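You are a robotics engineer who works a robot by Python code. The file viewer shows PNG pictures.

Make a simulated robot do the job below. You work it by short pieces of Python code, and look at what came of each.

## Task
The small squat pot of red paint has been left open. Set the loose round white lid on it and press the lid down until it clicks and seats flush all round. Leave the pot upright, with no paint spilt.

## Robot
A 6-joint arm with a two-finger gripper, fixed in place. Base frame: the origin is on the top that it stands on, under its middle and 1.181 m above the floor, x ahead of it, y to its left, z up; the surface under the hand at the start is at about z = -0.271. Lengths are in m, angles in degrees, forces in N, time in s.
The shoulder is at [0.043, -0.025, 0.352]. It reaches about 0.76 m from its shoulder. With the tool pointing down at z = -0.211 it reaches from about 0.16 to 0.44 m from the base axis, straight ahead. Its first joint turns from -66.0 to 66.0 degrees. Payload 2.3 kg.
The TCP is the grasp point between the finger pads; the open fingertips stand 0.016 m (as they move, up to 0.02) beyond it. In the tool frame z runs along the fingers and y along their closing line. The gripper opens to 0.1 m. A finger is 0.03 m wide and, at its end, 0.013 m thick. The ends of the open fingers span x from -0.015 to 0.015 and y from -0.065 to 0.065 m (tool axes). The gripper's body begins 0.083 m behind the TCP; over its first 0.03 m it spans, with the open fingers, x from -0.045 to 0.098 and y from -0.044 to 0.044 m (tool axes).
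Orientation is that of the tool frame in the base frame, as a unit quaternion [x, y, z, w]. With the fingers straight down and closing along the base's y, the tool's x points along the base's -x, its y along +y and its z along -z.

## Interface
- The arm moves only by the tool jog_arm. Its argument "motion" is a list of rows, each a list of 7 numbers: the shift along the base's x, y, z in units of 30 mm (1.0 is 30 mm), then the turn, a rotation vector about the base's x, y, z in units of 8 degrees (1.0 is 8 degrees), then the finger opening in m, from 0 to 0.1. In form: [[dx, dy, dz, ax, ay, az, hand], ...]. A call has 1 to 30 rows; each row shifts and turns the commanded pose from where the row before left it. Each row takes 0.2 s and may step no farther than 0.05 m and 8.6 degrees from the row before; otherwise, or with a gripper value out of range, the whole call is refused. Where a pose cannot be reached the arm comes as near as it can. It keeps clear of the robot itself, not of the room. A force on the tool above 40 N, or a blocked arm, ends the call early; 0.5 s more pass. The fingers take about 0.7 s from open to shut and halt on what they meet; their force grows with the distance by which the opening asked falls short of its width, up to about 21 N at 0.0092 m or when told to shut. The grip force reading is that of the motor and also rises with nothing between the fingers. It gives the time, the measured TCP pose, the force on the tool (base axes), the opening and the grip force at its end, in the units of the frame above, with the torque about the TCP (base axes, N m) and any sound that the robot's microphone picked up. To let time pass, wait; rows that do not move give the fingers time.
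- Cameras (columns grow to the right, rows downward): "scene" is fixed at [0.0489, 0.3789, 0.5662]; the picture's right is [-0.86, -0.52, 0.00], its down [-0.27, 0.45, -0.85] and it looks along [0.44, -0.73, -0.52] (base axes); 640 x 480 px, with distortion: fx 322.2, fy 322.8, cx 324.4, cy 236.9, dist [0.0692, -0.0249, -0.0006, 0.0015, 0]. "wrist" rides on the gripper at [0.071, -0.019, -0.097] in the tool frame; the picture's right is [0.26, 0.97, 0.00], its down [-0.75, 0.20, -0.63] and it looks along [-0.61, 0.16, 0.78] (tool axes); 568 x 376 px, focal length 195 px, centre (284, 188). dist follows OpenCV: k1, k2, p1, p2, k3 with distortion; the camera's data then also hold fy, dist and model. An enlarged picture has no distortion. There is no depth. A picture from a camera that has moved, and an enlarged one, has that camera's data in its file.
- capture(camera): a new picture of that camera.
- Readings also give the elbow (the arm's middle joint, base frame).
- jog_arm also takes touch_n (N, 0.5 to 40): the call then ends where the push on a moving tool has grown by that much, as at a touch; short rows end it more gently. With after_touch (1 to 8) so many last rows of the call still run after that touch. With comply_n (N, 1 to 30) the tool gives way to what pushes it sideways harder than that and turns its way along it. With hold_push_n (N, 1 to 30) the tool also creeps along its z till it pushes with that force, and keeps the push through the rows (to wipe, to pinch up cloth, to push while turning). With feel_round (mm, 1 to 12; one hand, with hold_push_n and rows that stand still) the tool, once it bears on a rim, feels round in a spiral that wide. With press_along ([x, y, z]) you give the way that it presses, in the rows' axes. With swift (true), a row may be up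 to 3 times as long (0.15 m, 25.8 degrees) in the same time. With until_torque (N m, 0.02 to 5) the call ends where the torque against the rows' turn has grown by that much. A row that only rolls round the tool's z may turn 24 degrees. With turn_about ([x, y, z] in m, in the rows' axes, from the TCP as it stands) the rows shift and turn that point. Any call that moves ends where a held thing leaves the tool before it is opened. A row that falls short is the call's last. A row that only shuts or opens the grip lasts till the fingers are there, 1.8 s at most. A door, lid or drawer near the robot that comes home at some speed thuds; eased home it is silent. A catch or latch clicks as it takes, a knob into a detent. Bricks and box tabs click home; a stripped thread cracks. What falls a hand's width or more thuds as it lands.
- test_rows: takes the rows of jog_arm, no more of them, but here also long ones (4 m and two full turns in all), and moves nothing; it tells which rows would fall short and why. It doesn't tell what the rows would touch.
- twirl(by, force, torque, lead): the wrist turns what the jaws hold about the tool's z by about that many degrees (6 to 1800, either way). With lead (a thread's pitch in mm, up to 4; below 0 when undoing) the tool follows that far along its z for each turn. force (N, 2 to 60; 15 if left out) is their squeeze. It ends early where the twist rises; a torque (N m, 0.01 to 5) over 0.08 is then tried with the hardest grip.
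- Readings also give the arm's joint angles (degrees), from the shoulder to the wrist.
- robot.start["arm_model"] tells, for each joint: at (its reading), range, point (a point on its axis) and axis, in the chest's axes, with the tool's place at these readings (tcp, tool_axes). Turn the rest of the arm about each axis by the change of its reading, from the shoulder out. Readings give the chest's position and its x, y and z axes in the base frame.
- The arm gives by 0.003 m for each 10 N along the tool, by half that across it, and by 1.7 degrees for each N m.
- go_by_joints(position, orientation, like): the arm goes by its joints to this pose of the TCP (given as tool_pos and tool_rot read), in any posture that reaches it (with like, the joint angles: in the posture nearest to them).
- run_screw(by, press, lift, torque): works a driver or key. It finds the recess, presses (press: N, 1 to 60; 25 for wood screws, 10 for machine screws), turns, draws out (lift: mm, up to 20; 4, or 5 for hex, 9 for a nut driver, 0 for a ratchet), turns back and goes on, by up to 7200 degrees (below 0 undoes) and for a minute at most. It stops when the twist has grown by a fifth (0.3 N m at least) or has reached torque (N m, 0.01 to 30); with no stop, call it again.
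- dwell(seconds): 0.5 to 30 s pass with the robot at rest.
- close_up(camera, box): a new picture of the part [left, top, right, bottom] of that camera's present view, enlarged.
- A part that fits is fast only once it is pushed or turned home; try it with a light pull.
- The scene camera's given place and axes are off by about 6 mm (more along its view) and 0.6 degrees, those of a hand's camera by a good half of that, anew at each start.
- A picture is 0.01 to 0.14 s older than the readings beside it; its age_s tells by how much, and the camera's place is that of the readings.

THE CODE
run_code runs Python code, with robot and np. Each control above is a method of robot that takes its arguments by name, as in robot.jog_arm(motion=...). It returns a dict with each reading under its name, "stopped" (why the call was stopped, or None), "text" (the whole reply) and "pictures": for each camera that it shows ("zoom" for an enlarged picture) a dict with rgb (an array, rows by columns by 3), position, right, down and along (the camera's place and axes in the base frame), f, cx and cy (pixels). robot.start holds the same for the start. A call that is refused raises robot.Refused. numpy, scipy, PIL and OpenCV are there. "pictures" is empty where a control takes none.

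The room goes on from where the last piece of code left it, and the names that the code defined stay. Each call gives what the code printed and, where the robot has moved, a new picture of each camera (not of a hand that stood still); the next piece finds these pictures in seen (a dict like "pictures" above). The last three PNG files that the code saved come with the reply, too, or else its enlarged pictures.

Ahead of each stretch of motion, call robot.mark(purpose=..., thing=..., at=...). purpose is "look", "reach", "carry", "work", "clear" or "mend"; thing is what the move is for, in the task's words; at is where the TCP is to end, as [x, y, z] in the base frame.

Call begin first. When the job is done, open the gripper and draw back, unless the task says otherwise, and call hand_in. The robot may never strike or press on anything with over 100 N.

Request:
begin()

```text
The code runs in /workdir/runs/start0.
t: 0.0
tool_pos: [0.3505, -0.1988, 0.2993]
tool_rot: [-0.001, 1.0, -0.001, 0.001]
wrist_force: [0.6, -0.2, 0.3]
torque: [0.0, 0.01, -0.01]
width: 0.0998
grip_force: 0.0
joint angles: [29.6, 21.3, 0.0, 100.7, 0.0, 57.9, -29.6]
elbow: [0.1592, -0.0884, 0.6181]
chest position: [-0.001, -0.0013, 0.3512]
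chest axes: [[1.0, 0.0004, 0.0], [-0.0004, 1.0, 0.0], [0.0, 0.0, 1.0]]
at 0 s; pictures: scene, wrist
```

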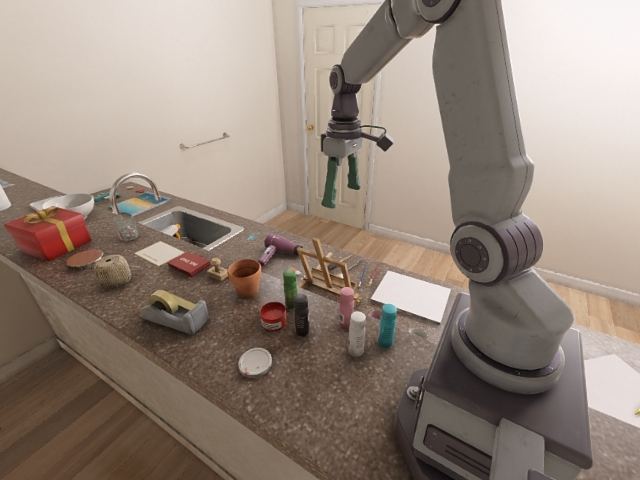

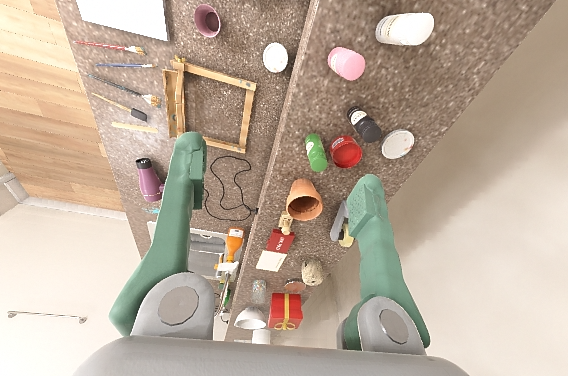

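```python
print(robot.start.keys())
print(robot.start['text'])
print(robot.start['arm_model'])
for k,p in robot.start['pictures'].items():
    print(k,{a:b for a,b in p.items() if a!='rgb'})
from PIL import Image
z1=robot.close_up(camera='scene',box=[220,270,340,390])
print({a:b for a,b in z1['pictures']['zoom'].items() if a!='rgb'}, z1['pictures']['zoom']['rgb'].shape)
z2=robot.close_up(camera='wrist',box=[300,90,430,190])
print({a:b for a,b in z2['pictures']['zoom'].items() if a!='rgb'}, z2['pictures']['zoom']['rgb'].shape)
z3=robot.close_up(camera='scene',box=[200,220,460,415])
```

```text
dict_keys(['stopped', 'text', 't', 'tool_pos', 'tool_rot', 'wrist_force', 'torque', 'width', 'grip_force', 'joint angles', 'elbow', 'chest position', 'chest axes', 'pictures', 'arm_model'])
t: 0.0
tool_pos: [0.3505, -0.1988, 0.2993]
tool_rot: [-0.001, 1.0, -0.001, 0.001]
wrist_force: [0.6, -0.2, 0.3]
torque: [0.0, 0.01, -0.01]
width: 0.0998
grip_force: 0.0
joint angles: [29.6, 21.3, 0.0, 100.7, 0.0, 57.9, -29.6]
elbow: [0.1592, -0.0884, 0.6181]
chest position: [-0.001, -0.0013, 0.3512]
chest axes: [[1.0, 0.0004, 0.0], [-0.0004, 1.0, 0.0], [0.0, 0.0, 1.0]]
{'at': [29.58, 21.3, 0.0, 100.69, 0.0, 57.9, -29.65], 'range': [[-64.0, 64.0], [-84.0, 118.0], [0.0, 0.0], [2.0, 147.0], [-164.0, 164.0], [-115.0, 115.0], [-172.0, 172.0]], 'point': [[0.0, 0.0, -0.112], [0.0435, -0.0247, 0.0], [0.0716, -0.0407, 0.083], [0.1584, -0.0899, 0.2673], [0.2278, -0.1293, 0.2482], [0.3496, -0.1985, 0.1606], [0.3498, -0.1986, 0.0976]], 'axis': [[0.0, 0.0, -1.0], [0.4937, 0.8696, 0.0], [0.0, 0.0, 0.0], [0.4937, 0.8696, 0.0], [0.7376, -0.4187, -0.5298], [0.4937, 0.8696, 0.0], [0.0017, -0.001, -1.0]], 'slides': [False, False, False, False, False, False, False], 'tcp': [0.35, -0.1987, -0.0524], 'tool_axes': [[-1.0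, -0.0011, -0.0017], [-0.0011, 1.0, -0.001], [0.0017, -0.001, -1.0]]}
scene {'position': array([0.0489, 0.3789, 0.5662]), 'right': array([-0.8557, -0.5175,  0.    ]), 'down': array([-0.271 ,  0.4481, -0.8519]), 'along': array([ 0.4409, -0.729 , -0.5236]), 'f': 322.2, 'cx': 324.4, 'cy': 236.9, 'fy': 322.8, 'dist': array([ 0.0692, -0.0249, -0.0006,  0.0015,  0.    ]), 'model': 'radial', 'age_s': 0.046}
wrist {'position': array([ 0.2787, -0.2175,  0.3981]), 'right': array([-0.2594,  0.9658, -0.001 ]), 'down': array([0.7497, 0.202 , 0.6301]), 'along': array([ 0.6088,  0.1626, -0.7765]), 'f': 195.4, 'cx': 284.0, 'cy': 188.0, 'age_s': 0.05}
{'position': array([0.0489, 0.3789, 0.5662]), 'right': array([-0.8557, -0.5175,  0.    ]), 'down': array([-0.271 ,  0.4481, -0.8519]), 'along': array([ 0.4409, -0.729 , -0.5236]), 'f': 1311.2, 'cx': 499.3, 'cy': -133.7, 'age_s': 0.046} (480, 640, 3)
{'position': array([ 0.2787, -0.2175,  0.3981]), 'right': array([-0.2594,  0.9658, -0.001 ]), 'down': array([0.7497, 0.202 , 0.6301]), 'along': array([ 0.6088,  0.1626, -0.7765]), 'f': 734.6, 'cx': -20.6, 'cy': 368.5, 'age_s': 0.05} (376, 568, 3)
at 0 s; pictures: 002_zoom.png, 003_zoom.png, 004_zoom.png
```

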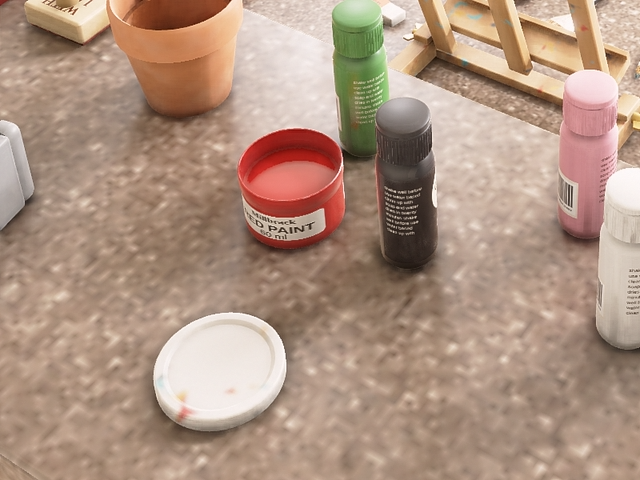

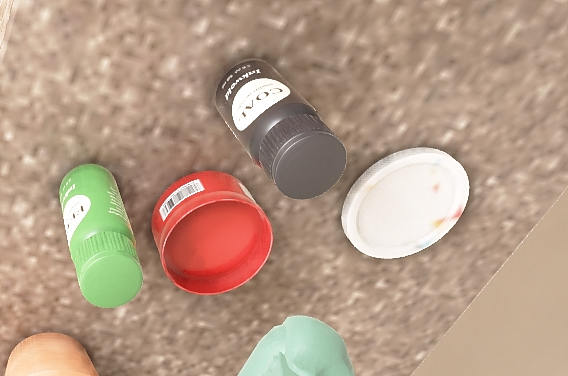

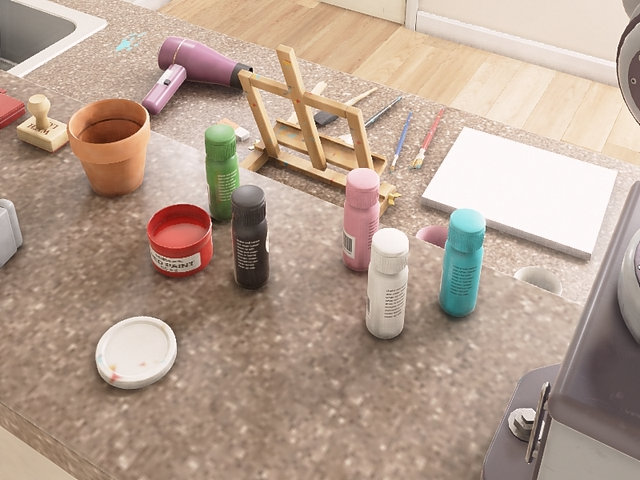

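```python
import cv2
def Z(cam,box):
    return robot.close_up(camera=cam,box=box)['pictures']['zoom']
sp=Z('scene',[245,294,301,336])
sl=Z('scene',[227,342,283,384])
wp=Z('wrist',[315,130,375,172])
wl=Z('wrist',[368,123,428,165])
ww=Z('wrist',[180,0,310,90])
for p in (sp,sl,wp,wl): print(p['f'],p['cx'],p['cy'])
Image.fromarray(np.hstack([sp['rgb'],sl['rgb']])).save('a.png')
Image.fromarray(np.hstack([wp['rgb'],wl['rgb']])).save('b.png')
Image.fromarray(ww['rgb']).save('c.png')
```

```text
3703.3 907.9 -651.3
3719.1 1113.3 -1195.8
1749.1 -262.1 519.2
1749.1 -736.6 581.9
at 0 s; pictures: a.png, b.png, c.png
```

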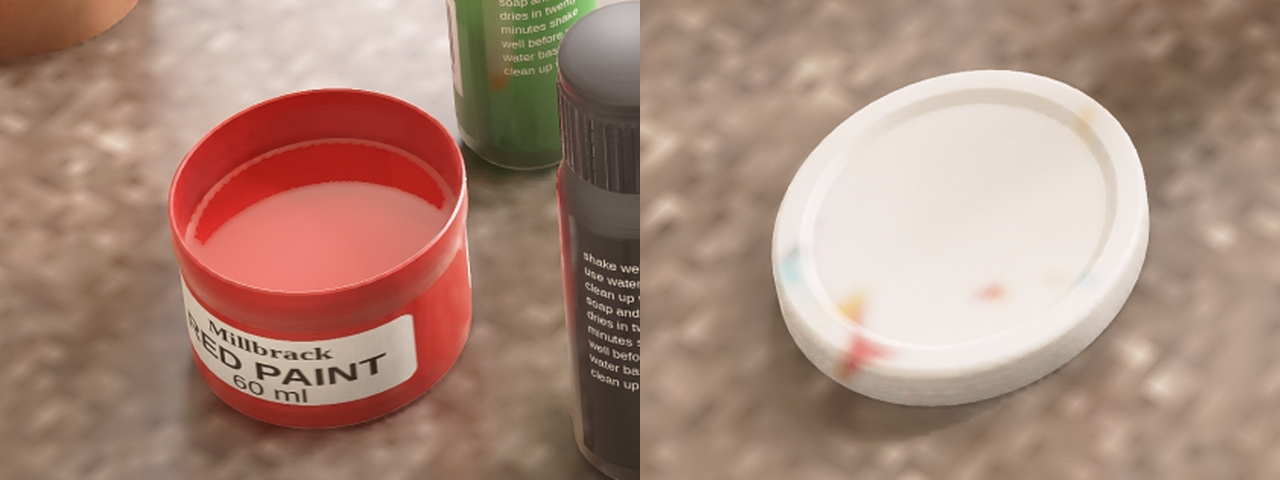

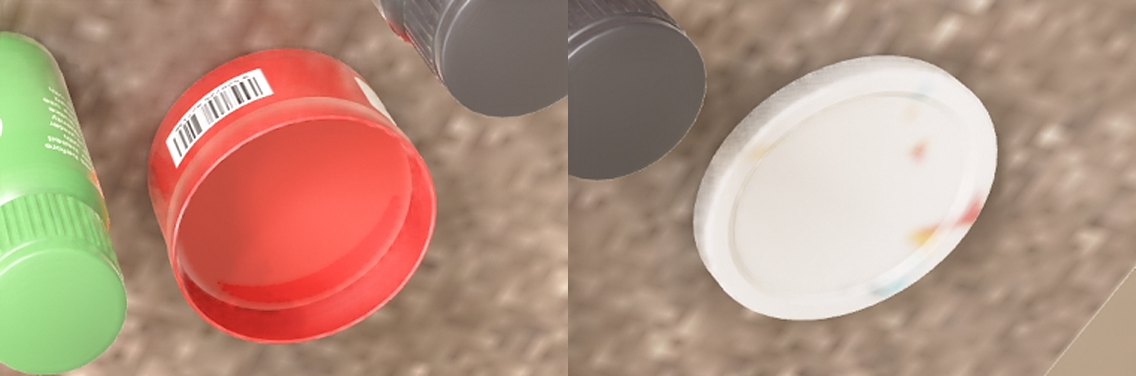

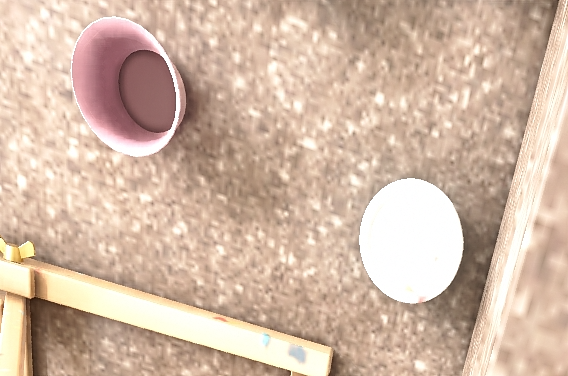

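```python
from scipy.optimize import least_squares
from scipy.spatial.transform import Rotation as Rot
def ray(p,u,v):
    d=p['along']+p['right']*(u-p['cx'])/p['f']+p['down']*(v-p['cy'])/p['f']
    return d/np.linalg.norm(d)
def onz(p,u,v,z):
    d=ray(p,u,v); return p['position']+d*(z-p['position'][2])/d[2]
def proj(p,X):
    X=np.atleast_2d(X)-p['position']
    return np.c_[p['cx']+p['f']*(X@p['right'])/(X@p['along']),p['cy']+p['f']*(X@p['down'])/(X@p['along'])]
def fitc(p,pts,z):
    P=np.array([onz(p,u,v,z)[:2] for u,v in pts])
    r=least_squares(lambda c:np.linalg.norm(P-c[:2],axis=1)-c[2],[*P.mean(0),0.03])
    return np.round(r.x,4),round(float(np.std(r.fun)),5)
sp_rim=[(169,218),(185,160),(240,108),(330,88),(410,103),(455,140),(467,180),(450,228),(400,268),(300,293),(220,281),(180,250)]
wp_rim=[(172,250),(190,195),(250,140),(330,117),(390,130),(425,165),(436,210),(415,265),(360,320),(280,343),(215,325),(182,290)]
sl_top=[(772-640,250),(800-640,165),(870-640,100),(985-640,69),(1080-640,92),(1135-640,150),(1145-640,200),(1120-640,275),(1040-640,345),(930-640,377),(840-640,358),(790-640,310)]
wl_top=[(706-568,235),(730-568,165),(800-568,102),(900-568,66),(960-568,80),(997-568,150),(970-568,230),(900-568,295),(805-568,320),(740-568,303)]
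for z in (0,0.01,0.02,0.03,0.04,0.05):
    print(z,'pot',fitc(sp,sp_rim,z),fitc(wp,wp_rim,z))
for z in (-0.01,0,0.005,0.01,0.02):
    print(z,'lid',fitc(sl,sl_top,z),fitc(wl,wl_top,z))
ww_pts=[(360,240),(375,196),(412,178),(450,200),(463,245),(450,285),(415,303),(378,287)]
for z in (-0.271,-0.25,-0.2): print(z,fitc(ww,ww_pts,z))
print('pot base',fitc(sp,[(200,370),(230,402),(280,423),(330,427),(390,413),(440,380),(468,335)],0))
print('lid base',fitc(sl,[(790-640,340),(850-640,390),(930-640,405),(1030-640,383),(1100-640,335),(1140-640,270)],0))
w2=Z('wrist',[245,35,305,78])
```

```text
0 pot (array([ 0.4565, -0.0516,  0.0313]), 0.0005) (array([ 0.4612, -0.0175,  0.0331]), 0.0003)
0.01 pot (array([ 0.4493, -0.044 ,  0.0307]), 0.00049) (array([ 0.4566, -0.0225,  0.0323]), 0.00029)
0.02 pot (array([ 0.4421, -0.0364,  0.0302]), 0.00048) (array([ 0.452 , -0.0276,  0.0315]), 0.00028)
0.03 pot (array([ 0.4349, -0.0288,  0.0296]), 0.00048) (array([ 0.4474, -0.0326,  0.0306]), 0.00027)
0.04 pot (array([ 0.4277, -0.0212,  0.0291]), 0.00047) (array([ 0.4429, -0.0376,  0.0298]), 0.00027)
0.05 pot (array([ 0.4205, -0.0136,  0.0285]), 0.00046) (array([ 0.4383, -0.0426,  0.029 ]), 0.00026)
-0.01 lid (array([0.4031, 0.0739, 0.0334]), 0.00024) (array([0.41  , 0.0865, 0.0351]), 0.00043)
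0 lid (array([0.397 , 0.0792, 0.0328]), 0.00024) (array([0.4068, 0.0791, 0.0343]), 0.00042)
0.005 lid (array([0.3939, 0.0818, 0.0325]), 0.00024) (array([0.4052, 0.0754, 0.0338]), 0.00042)
0.01 lid (array([0.3908, 0.0844, 0.0322]), 0.00023) (array([0.4036, 0.0716, 0.0334]), 0.00041)
0.02 lid (array([0.3847, 0.0897, 0.0316]), 0.00023) (array([0.4004, 0.0642, 0.0325]), 0.0004)
-0.271 (array([ 0.347 , -0.2248,  0.0356]), 0.00026)
-0.25 (array([ 0.3449, -0.2246,  0.0345]), 0.00025)
-0.2 (array([ 0.3398, -0.224 ,  0.0318]), 0.00023)
pot base (array([ 0.4296, -0.0236,  0.0283]), 0.00017)
lid base (array([0.393 , 0.0827, 0.0332]), 0.00016)
at 0 s; pictures: 010_zoom.png
```

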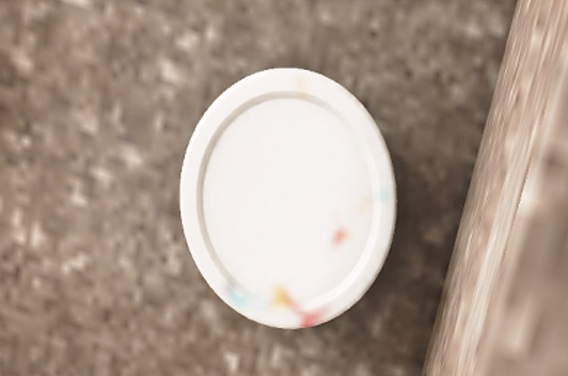

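```python
g=Z('scene',[300,120,410,215])
Image.fromarray(g['rgb']).save('a.png')
g2=Z('wrist',[90,100,450,360])
Image.fromarray(g2['rgb']).save('b.png')
s1=z1['pictures']['zoom']; w1=z2['pictures']['zoom']; s3=z3['pictures']['zoom']
def tri(obs):
    A=np.zeros((3,3));b=np.zeros(3)
    for p,u,v in obs:
        d=ray(p,u,v);M=np.eye(3)-np.outer(d,d);A+=M;b+=M@p['position']
    X=np.linalg.solve(A,b)
    return np.round(X,4),[round(float(np.linalg.norm(np.cross(X-p['position'],ray(p,u,v)))),4) for p,u,v in obs]
print('black top',tri([(s1,403,116),(w1,310,165)]))
print('green top',tri([(s1,357,12),(w1,111,279)]))
for z in (0.085,0.09,0.095,0.1):
    print(z,onz(s1,403,116,z),onz(w1,310,165,z),onz(s1,357,12,z),onz(w1,111,279,z))
print('black base',fitc(s1,[(381,252),(390,263),(407,268),(425,263),(437,250)],0))
w0=robot.start['pictures']['wrist']
print('pink',tri([(s3,363,178),(w0,352,67)]))
print('white',tri([(s3,389,241),(w0,418,27)]))
print('terra',tri([(s3,109,120),(w0,304,206)]))
print(proj(g,robot.start['tool_pos']),proj(g2,robot.start['tool_pos']))
```

```text
black top (array([ 0.3676, -0.0431,  0.0888]), [0.0035, 0.0035])
green top (array([ 0.4452, -0.1057,  0.087 ]), [0.0046, 0.0046])
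0.085 [ 0.36613306 -0.04604727  0.085     ] [ 0.37227659 -0.03938333  0.085     ] [ 0.44089789 -0.10602192  0.085     ] [ 0.45148978 -0.10340216  0.085     ]
0.09 [ 0.36283679 -0.04163178  0.09      ] [ 0.37078223 -0.04222773  0.09      ] [ 0.43682476 -0.10098325  0.09      ] [ 0.44873044 -0.10522423  0.09      ]
0.095 [ 0.35954052 -0.03721628  0.095     ] [ 0.36928788 -0.04507214  0.095     ] [ 0.43275164 -0.09594457  0.095     ] [ 0.4459711  -0.10704629  0.095     ]
0.1 [ 0.35624425 -0.03280079  0.1       ] [ 0.36779352 -0.04791655  0.1       ] [ 0.42867851 -0.0909059   0.1       ] [ 0.44321176 -0.10886836  0.1       ]
black base (array([ 0.3589, -0.0359,  0.0161]), 0.00011)
pink (array([ 0.292, -0.118,  0.086]), [0.0013, 0.0013])
white (array([ 0.2349, -0.0595,  0.0877]), [0.001, 0.001])
terra (array([ 0.5765, -0.0884,  0.0628]), [0.0045, 0.0045])
[[262.02459579 322.2667546 ]] [[303.1345732  116.66536299]]
at 0 s; pictures: a.png, b.png
```

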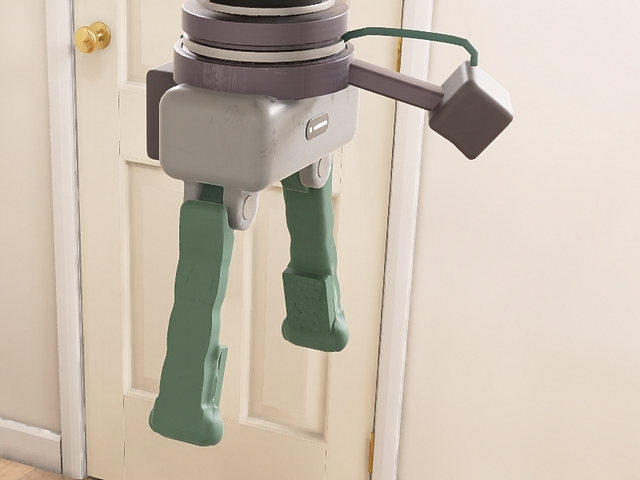

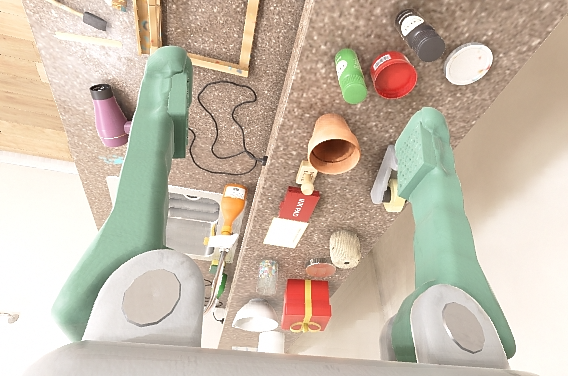

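```python
Rdown=Rot.from_quat([0,1,0,0])
def Ryaw(deg): return Rot.from_euler('z',deg,degrees=True)*Rdown
last=robot.start
def show(r):
    print(r['text'])
def ease(s): return s*s*(3-2*s)
def path_rows(ctrl,R1,w0_,w1_,n,r=None):
    r=r or last
    p0=np.array(r['tool_pos']);R0=Rot.from_quat(r['tool_rot'])
    C=[p0]+[np.array(c,float) for c in ctrl]
    def bez(t):
        Q=list(C)
        while len(Q)>1: Q=[(1-t)*a+t*b for a,b in zip(Q[:-1],Q[1:])]
        return Q[0]
    rv=(R1*R0.inv()).as_rotvec(degrees=True) if R1 is not None else np.zeros(3)
    rows=[]
    for i in range(n):
        a,b=ease(i/n),ease((i+1)/n)
        rows.append([*((bez(b)-bez(a))/0.03),*(rv*(b-a)/8),w0_+(w1_-w0_)*b])
    return [[float(x) for x in row] for row in rows]
YAW=-38
tgt=[0.400,0.077,0.070]
rows=path_rows([[0.40,0.06,0.24],tgt],Ryaw(YAW),0.1,0.088,16)
print(max(np.linalg.norm(r[:3])*0.03 for r in rows))
print(robot.test_rows(motion=rows)['text'])
robot.mark(purpose='reach',thing='loose round white lid',at=[0.400,0.077,0.021])
last=robot.jog_arm(motion=rows); show(last)
r1=last
```

```text
0.03638665719987722
every row is in reach
t: 3.6
tool_pos: [0.4001, 0.078, 0.0701]
tool_rot: [0.326, 0.945, -0.001, 0.0]
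wrist_force: [0.1, 0.9, -0.5]
torque: [0.0, -0.03, 0.02]
width: 0.0897
grip_force: 0.1
joint angles: [-11.1, 54.1, 0.0, 107.3, -0.3, 18.8, 49.4]
elbow: [0.3018, 0.0589, 0.5053]
joints allow a turn about the tool's z of: [120.0, -220.0]
chest position: [-0.001, -0.0013, 0.3512]
chest axes: [[1.0, 0.0, 0.0], [0.0, 1.0, 0.0], [0.0, 0.0, 1.0]]
at 4 s; pictures: scene, wrist
```

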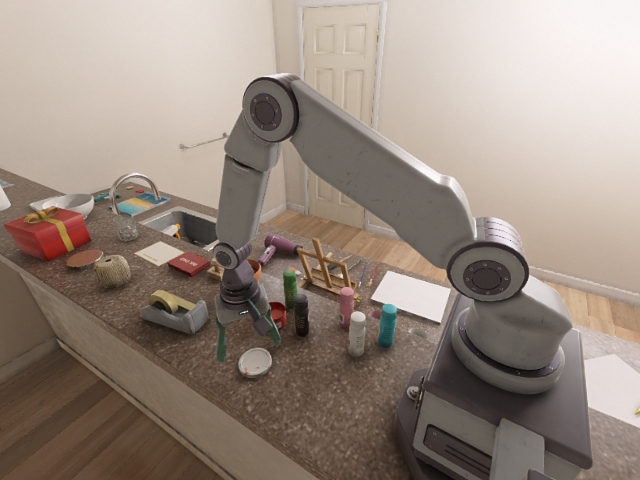

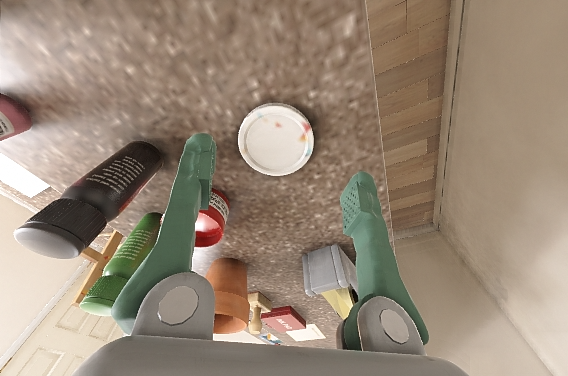

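```python
wl2=Z('wrist',[210,95,342,183])
wf2=Z('wrist',[165,100,405,260])
sg2=Z('scene',[200,300,310,385])
print({a:b for a,b in wl2.items() if a!='rgb'})
Image.fromarray(cv2.resize(wl2['rgb'],None,fx=2,fy=2,interpolation=cv2.INTER_CUBIC)).save('a.png')
Image.fromarray(cv2.resize(wf2['rgb'],None,fx=2,fy=2,interpolation=cv2.INTER_CUBIC)).save('b.png')
Image.fromarray(cv2.resize(sg2['rgb'],None,fx=2,fy=2,interpolation=cv2.INTER_CUBIC)).save('c.png')
```

```text
{'position': array([0.3325, 0.1081, 0.1685]), 'right': array([ 0.3915,  0.9202, -0.004 ]), 'down': array([ 0.7164, -0.302 ,  0.6289]), 'along': array([ 0.5775, -0.2491, -0.7775]), 'f': 834.8, 'cx': 318.2, 'cy': 397.4, 'age_s': 0.043}
at 4 s; pictures: a.png, b.png, c.png
```

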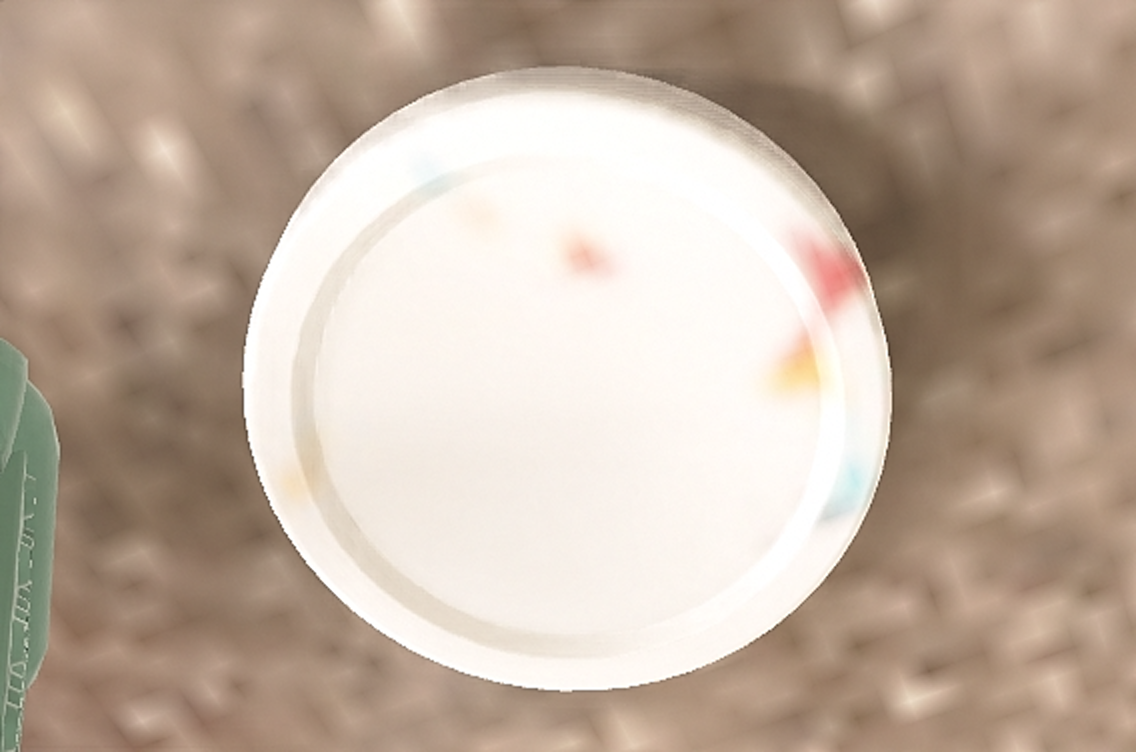

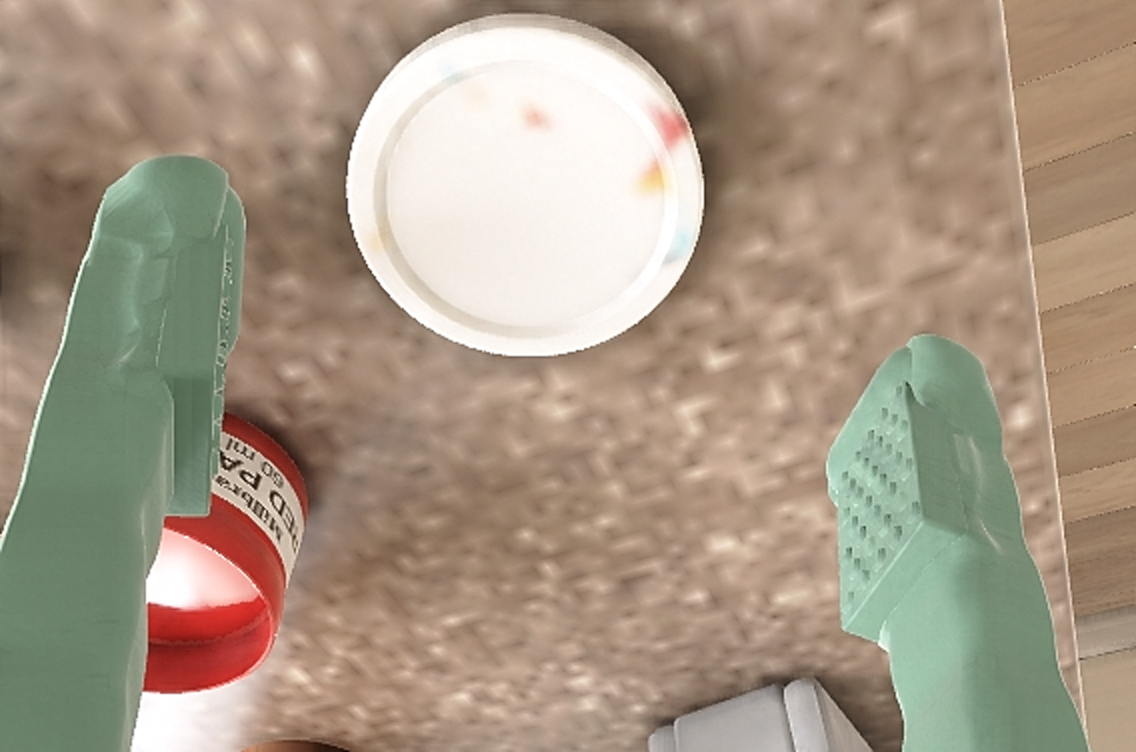

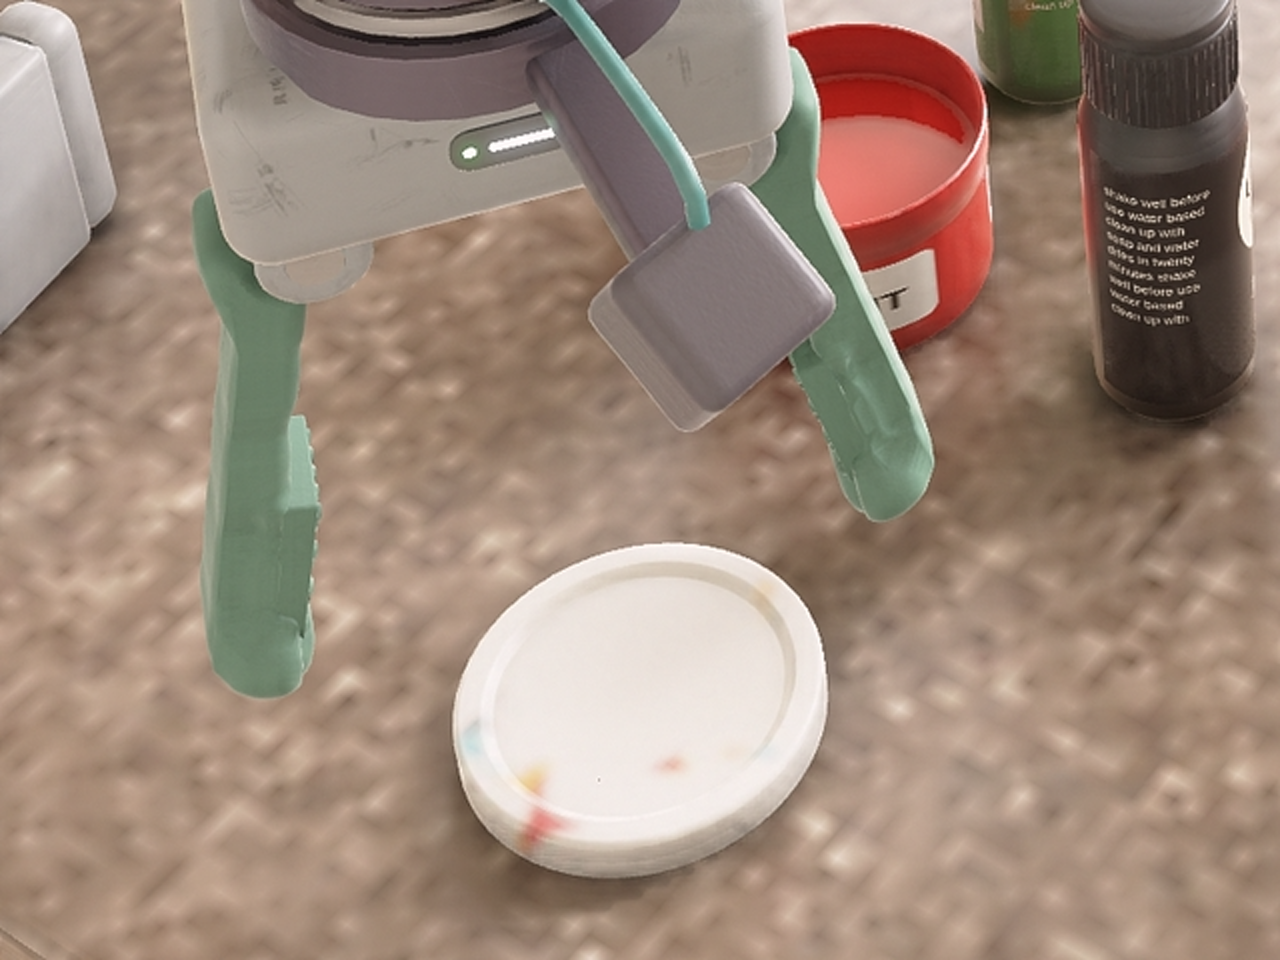

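```python
from scipy.ndimage import map_coordinates, gaussian_filter
from scipy.spatial import ConvexHull
def circ(c,r,z,n=180):
    t=np.linspace(0,2*np.pi,n,endpoint=False)
    return np.c_[c[0]+r*np.cos(t),c[1]+r*np.sin(t),np.full(n,z)]
def sdist(poly,pts):
    h=ConvexHull(poly);E=h.equations
    return (pts@E[:,:2].T+E[:,2]).max(1)
def lid_outline(p,seed,thr=None):
    im=p['rgb'].astype(np.uint8)
    b=cv2.GaussianBlur(im[:,:,2],(0,0),0.8)
    m=(b>thr).astype(np.uint8)
    m=cv2.morphologyEx(m,cv2.MORPH_OPEN,np.ones((5,5)))
    n,lab=cv2.connectedComponents(m)
    m=(lab==lab[seed[1],seed[0]]).astype(np.uint8)
    c=max(cv2.findContours(m,cv2.RETR_EXTERNAL,cv2.CHAIN_APPROX_NONE)[0],key=len)[:,0,:].astype(float)
    return c[::max(1,len(c)//60)]
o_sl=lid_outline(sl,(320,220),135);o_wl=lid_outline(wl,(280,190),150);o_wl2=lid_outline(wl2,(284,200),140)
def draw(p,sets,scale=1):
    im=cv2.resize(p['rgb'].astype(np.uint8),None,fx=scale,fy=scale,interpolation=cv2.INTER_CUBIC).copy()
    for pts,col in sets:
        for u,v in pts: cv2.circle(im,(int(round((u+.5)*scale-.5)),int(round((v+.5)*scale-.5))),1,col,-1)
    return im
Image.fromarray(np.hstack([draw(wl,[(o_wl,(0,0,255))]),draw(wl2,[(o_wl2,(0,0,255))])])).save('a.png')
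Image.fromarray(draw(sl,[(o_sl,(0,0,255))])).save('b.png')
def lidm(c,r,z0,h): return np.vstack([circ(c,r,z0),circ(c,r,z0+h-0.001),circ(c,r-0.001,z0+h)])
for p,o in ((sl,o_sl),(wl,o_wl),(wl2,o_wl2)):
    r=least_squares(lambda x:sdist(proj(p,lidm(x[:2],x[2],0,x[3])),o),[0.4,0.078,0.033,0.008],loss='soft_l1',x_scale=0.001)
    print(np.round(r.x,4),np.std(r.fun))
wh=Z('wrist',[130,250,230,350]); wh2=Z('wrist',[340,270,440,370])
Image.fromarray(np.hstack([wh['rgb'],wh2['rgb']])).save('c.png')
```

```text
[0.3938 0.0818 0.0329 0.0054] 7.500762477289538
[0.4045 0.0732 0.0334 0.0082] 1.5482784379754708
[0.4032 0.0693 0.0337 0.0093] 4.498873970227598
at 4 s; pictures: a.png, b.png, c.png
```

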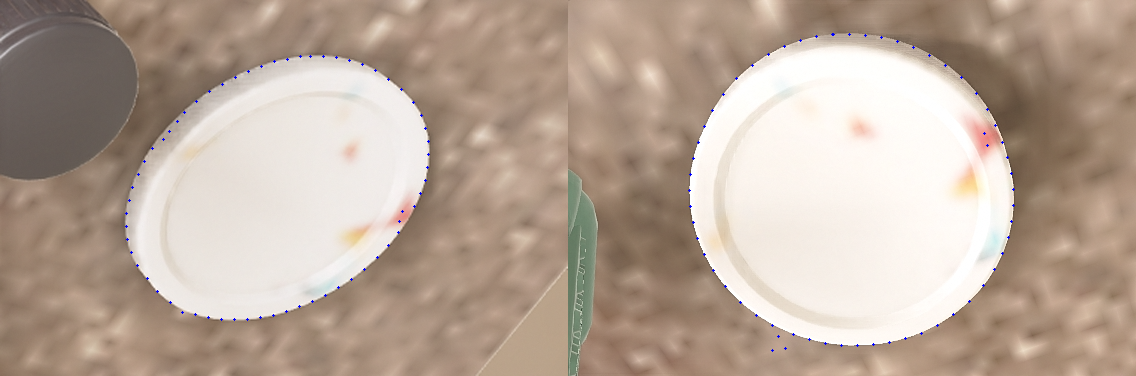

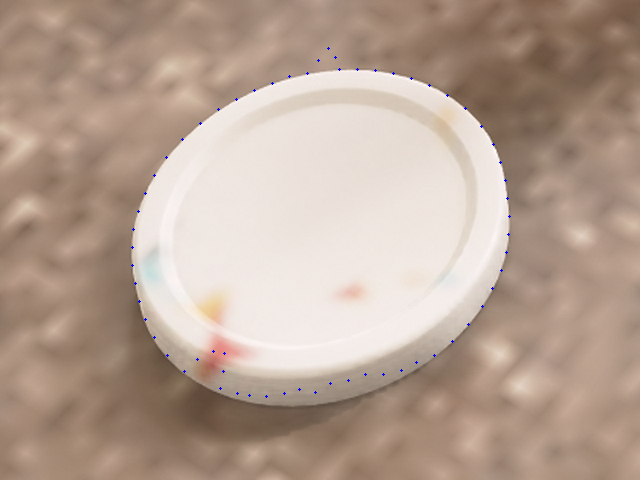

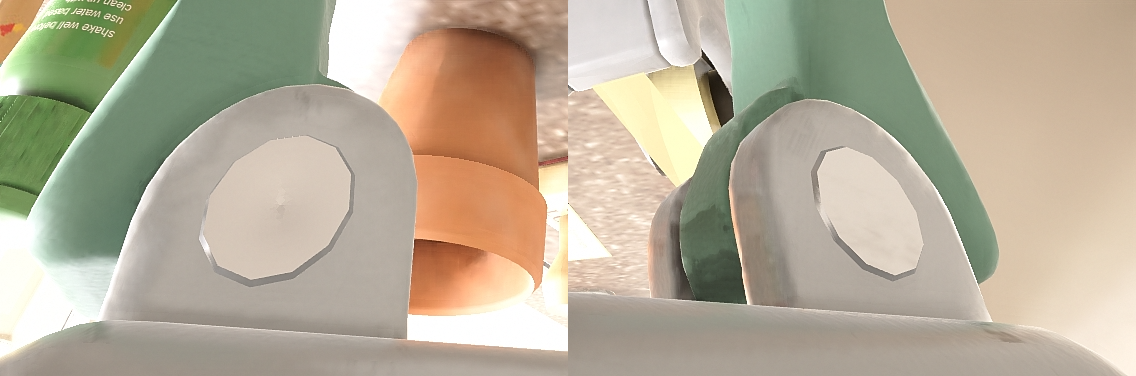

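```python
def totool(p,r):
    R=Rot.from_quat(r['tool_rot']).as_matrix();t=np.array(r['tool_pos'])
    q=dict(p);q['position']=R.T@(p['position']-t)
    for k in('right','down','along'):q[k]=R.T@p[k]
    return q
print(totool(wh,r1)['position'],totool(wh,r1)['right'],totool(wh,r1)['along'])
print(totool(wp,robot.start)['position'],totool(wp,robot.start)['right'],totool(wp,robot.start)['along'])
def onx(p,u,v,x):
    d=ray(p,u,v); return p['position']+d*(x-p['position'][0])/d[0]
for x in (0.008,0.01,0.012,0.014):
    print(x,'pins',np.round(onx(totool(wh,r1),281,205,x),4),np.round(onx(totool(wh2,r1),304,211,x),4))
T=totool(wf2,r1)
for x in (0.009,0.011,0.013):
    print(x,'pad back corner',np.round(onx(T,210/2,516/2,-x),4),np.round(onx(T,842/2,628/2,-x),4),np.round(onx(T,211/2,378/2,x),4),np.round(onx(T,920/2,541/2,x),4))
for x in (0.011,0.013):
    print(x,'tip',np.round(onx(T,185/2,155/2,x),4),np.round(onx(T,930/2,335/2,x),4))
print('pot', fitc(wf2,[(x/2,y/2) for x,y in [(145,692),(190,692),(235,681),(265,658),(278,625),(270,585),(245,550),(205,530)]],0.037))
print('pot base', [onz(wf2,x/2,y/2,0) for x,y in [(225,412),(270,437),(300,470),(308,500)]])
```

```text
[ 0.07171601 -0.01816861 -0.09841263] [0.25914289 0.96586605 0.00200416] [-0.60774588  0.16142407  0.77759278]
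[ 0.07163975 -0.01875427 -0.09890599] [ 0.25746743  0.96631642 -0.00144898] [-0.60757165  0.16293752  0.77739083]
0.008 pins [ 0.008  -0.0307 -0.077 ] [ 0.008   0.0368 -0.0769]
0.01 pins [ 0.01   -0.0303 -0.0777] [ 0.01    0.0351 -0.0776]
0.012 pins [ 0.012  -0.03   -0.0783] [ 0.012   0.0334 -0.0783]
0.014 pins [ 0.014  -0.0296 -0.079 ] [ 0.014   0.0316 -0.0789]
0.009 pad back corner [-0.009  -0.0373 -0.0263] [-0.009   0.0394 -0.0261] [ 0.009  -0.0382 -0.0243] [ 0.009   0.0398 -0.0275]
0.011 pad back corner [-0.011  -0.0378 -0.0245] [-0.011   0.0408 -0.0243] [ 0.011  -0.0376 -0.0267] [ 0.011   0.0379 -0.0298]
0.013 pad back corner [-0.013  -0.0382 -0.0227] [-0.013   0.0422 -0.0225] [ 0.013 -0.037 -0.029] [ 0.013   0.0361 -0.032 ]
0.011 tip [ 0.011  -0.0536  0.0167] [0.011  0.055  0.0164]
0.013 tip [ 0.013  -0.0524  0.0129] [0.013  0.0526 0.0127]
pot (array([ 0.4419, -0.045 ,  0.0341]), 0.00054)
pot base [array([ 0.42617962, -0.01928725,  0.        ]), array([ 0.43684191, -0.01395019,  0.        ]), array([ 0.44882272, -0.01327997,  0.        ]), array([ 0.45845016, -0.01718613,  0.        ])]
at 4 s; pictures: none, as the robot has not moved
```

```python
tgt=[0.402,0.069,0.0205]
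robot.mark(purpose='reach',thing='loose round white lid',at=tgt)
rows=path_rows([[0.402,0.069,0.05],tgt],Ryaw(YAW),0.088,0.080,8)
last=robot.jog_arm(motion=rows); show(last); r2=last
wf3=Z('wrist',[165,90,405,250])
sg3=Z('scene',[210,320,300,390])
Image.fromarray(cv2.resize(wf3['rgb'],None,fx=2,fy=2,interpolation=cv2.INTER_CUBIC)).save('b.png')
Image.fromarray(cv2.resize(sg3['rgb'],None,fx=2,fy=2,interpolation=cv2.INTER_CUBIC)).save('c.png')
```

```text
t: 5.7
tool_pos: [0.4018, 0.067, 0.0214]
tool_rot: [0.326, 0.945, 0.002, 0.001]
wrist_force: [0.3, -0.6, 0.3]
torque: [0.0, 0.0, -0.04]
width: 0.0804
grip_force: 0.1
joint angles: [-9.6, 62.7, 0.0, 104.1, 0.5, 12.9, 47.1]
elbow: [0.3225, 0.0538, 0.4632]
joints allow a turn about the tool's z of: [120.0, -220.0]
chest position: [-0.001, -0.0013, 0.3512]
chest axes: [[1.0, 0.0, 0.0], [0.0, 1.0, 0.0], [0.0, 0.0, 1.0]]
at 6 s; pictures: scene, wrist, b.png, c.png
```

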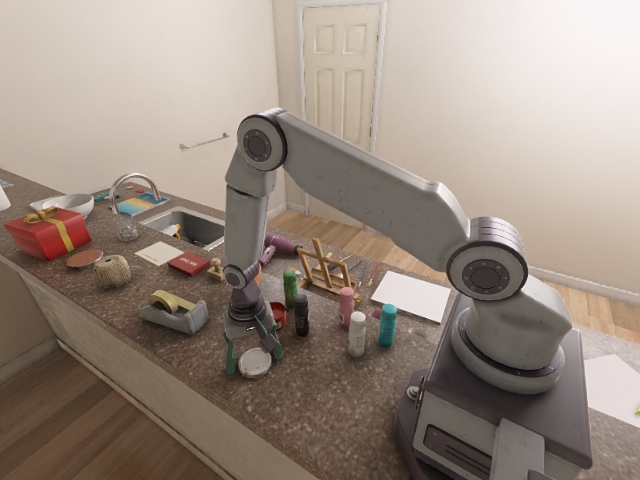

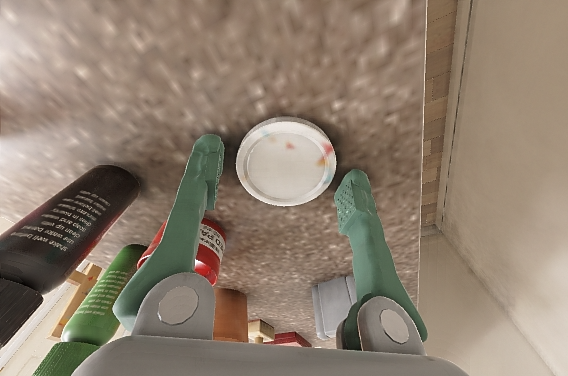

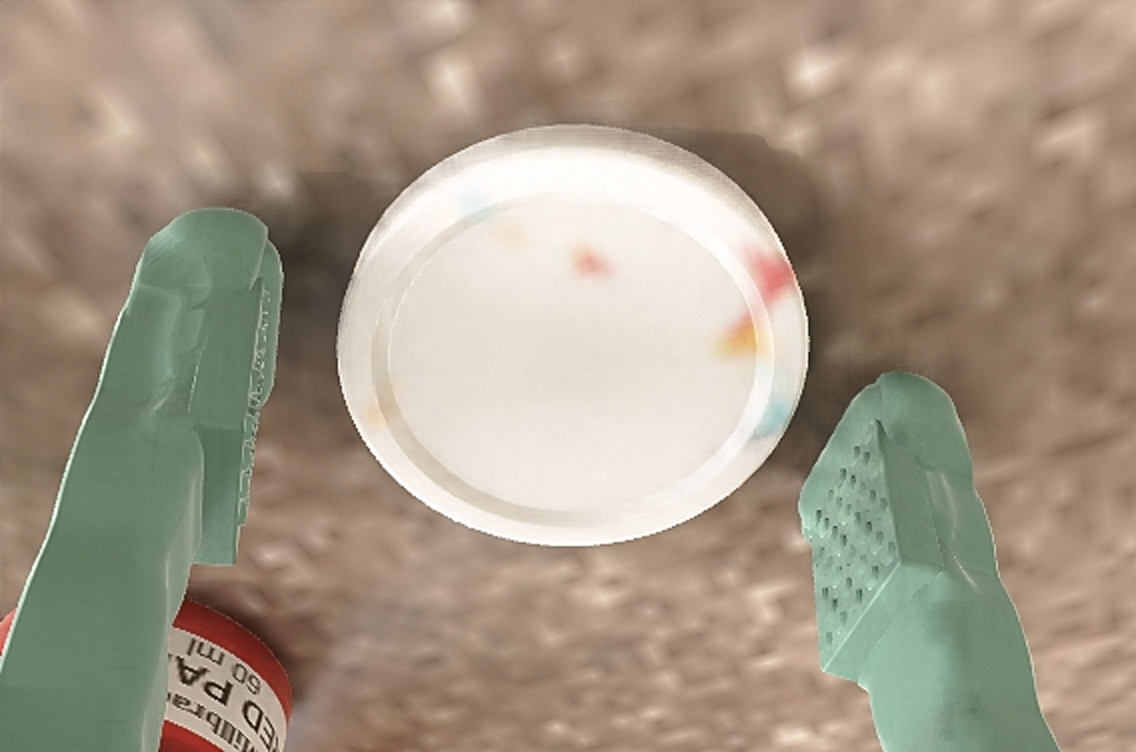

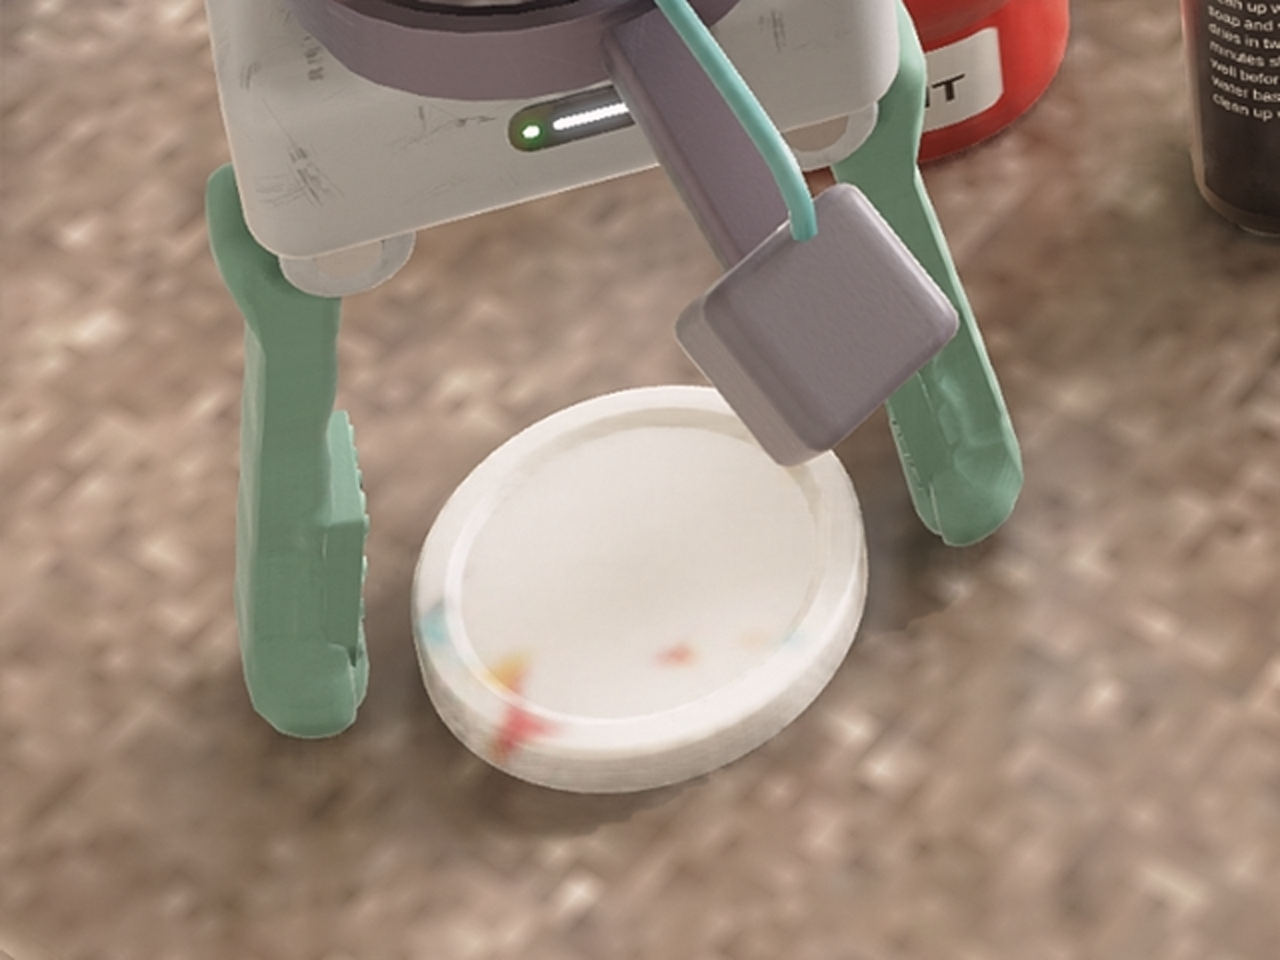

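```python
o3=lid_outline(wf3,(284,170),140)
def fitlid(p,o,z0=0,h=None,x0=[0.4,0.07]):
    r=least_squares(lambda x:sdist(proj(p,lidm(x[:2],x[2],z0,h or x[3])),o),[*x0,0.033,0.008],loss='cauchy',x_scale=0.001)
    return np.round(r.x,4),np.median(np.abs(r.fun))
print(fitlid(wf3,o3),fitlid(wl2,o_wl2),fitlid(wl,o_wl))
for z0 in (0.002,0.004,0.006,0.008): print(z0,fitlid(wf3,o3,z0)[0],fitlid(wl2,o_wl2,z0)[0],fitlid(wl,o_wl,z0)[0])
T=totool(wf3,r2);print(T['position'])
for x in (0.009,0.011,0.013):
    print(x,'pad back corner',np.round(onx(T,235/2,564/2,-x),4),np.round(onx(T,821/2,668/2,-x),4),np.round(onx(T,244/2,431/2,x),4),np.round(onx(T,902/2,563/2,x),4), 'front',np.round(onx(T,257/2,288/2,x),4),np.round(onx(T,878/2,420/2,x),4))
for x in (0.011,0.013):
    print(x,'tip',np.round(onx(T,218/2,207/2,x),4),np.round(onx(T,900/2,372/2,x),4))
```

```text
(array([0.404 , 0.069 , 0.0335, 0.01  ]), np.float64(0.40200924766499213)) (array([0.4032, 0.0693, 0.0338, 0.009 ]), np.float64(0.3777507221354952)) (array([0.4045, 0.0731, 0.0334, 0.0084]), np.float64(0.27455053498363213))
0.002 [0.4029 0.0695 0.0329 0.0099] [0.4024 0.0698 0.0334 0.0089] [0.4038 0.0716 0.0332 0.0083]
0.004 [0.4017 0.0699 0.0324 0.0097] [0.4016 0.0703 0.033  0.0088] [0.4032 0.0702 0.0331 0.0083]
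0.006 [0.4005 0.0704 0.0318 0.0096] [0.4007 0.0707 0.0326 0.0087] [0.4026 0.0687 0.0329 0.0083]
0.008 [0.3994 0.0709 0.0313 0.0094] [0.3999 0.0712 0.0322 0.0086] [0.4019 0.0673 0.0327 0.0082]
[ 0.07131863 -0.01773919 -0.09812148]
0.009 pad back corner [-0.009  -0.0339 -0.0261] [-0.009   0.037  -0.0261] [ 0.009  -0.0342 -0.0246] [ 0.009   0.0389 -0.0246] front [ 0.009  -0.0397  0.0024] [0.009  0.0445 0.0046]
0.011 pad back corner [-0.011  -0.0343 -0.0243] [-0.011   0.0383 -0.0243] [ 0.011  -0.0336 -0.027 ] [ 0.011   0.0371 -0.0269] front [ 0.011  -0.039  -0.0008] [0.011  0.0425 0.0013]
0.013 pad back corner [-0.013  -0.0347 -0.0225] [-0.013   0.0397 -0.0225] [ 0.013  -0.0331 -0.0293] [ 0.013   0.0353 -0.0293] front [ 0.013  -0.0383 -0.0041] [ 0.013   0.0405 -0.002 ]
0.011 tip [ 0.011  -0.0484  0.0166] [0.011  0.0504 0.016 ]
0.013 tip [ 0.013  -0.0474  0.0128] [0.013  0.0481 0.0122]
at 6 s; pictures: none, as the robot has not moved
```

```python
robot.mark(purpose='reach',thing='loose round white lid',at=[0.402,0.068,0.020])
rows=[[0.0005/0.03,0.001/0.03,-0.0012/0.03,0,0,0,0.073],[0,0,0,0,0,0,0.066],[0,0,0,0,0,0,0.059],[0,0,0,0,0,0,0.048],[0,0,0,0,0,0,0.048]]
last=robot.jog_arm(motion=rows); show(last); r3=last
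wf4=Z('wrist',[165,90,405,250])
sg4=Z('scene',[210,320,300,390])
Image.fromarray(cv2.resize(wf4['rgb'],None,fx=2,fy=2,interpolation=cv2.INTER_CUBIC)).save('b.png')
Image.fromarray(cv2.resize(sg4['rgb'],None,fx=2,fy=2,interpolation=cv2.INTER_CUBIC)).save('c.png')
```

```text
t: 6.9
tool_pos: [0.4015, 0.0693, 0.0207]
tool_rot: [0.326, 0.945, 0.001, 0.001]
wrist_force: [-0.8, -0.7, 0.5]
mean force: [0.3, -0.15, 0.39]
torque: [-0.04, -0.01, 0.0]
width: 0.068
grip_force: 20.0
joint angles: [-9.8, 62.9, 0.0, 103.9, 0.4, 12.9, 47.4]
elbow: [0.3218, 0.0554, 0.4617]
joints allow a turn about the tool's z of: [120.0, -220.0]
chest position: [-0.001, -0.0013, 0.3512]
chest axes: [[1.0, 0.0, 0.0], [0.0, 1.0, 0.0], [0.0, 0.0, 1.0]]
at 7 s; pictures: scene, wrist, b.png, c.png
```

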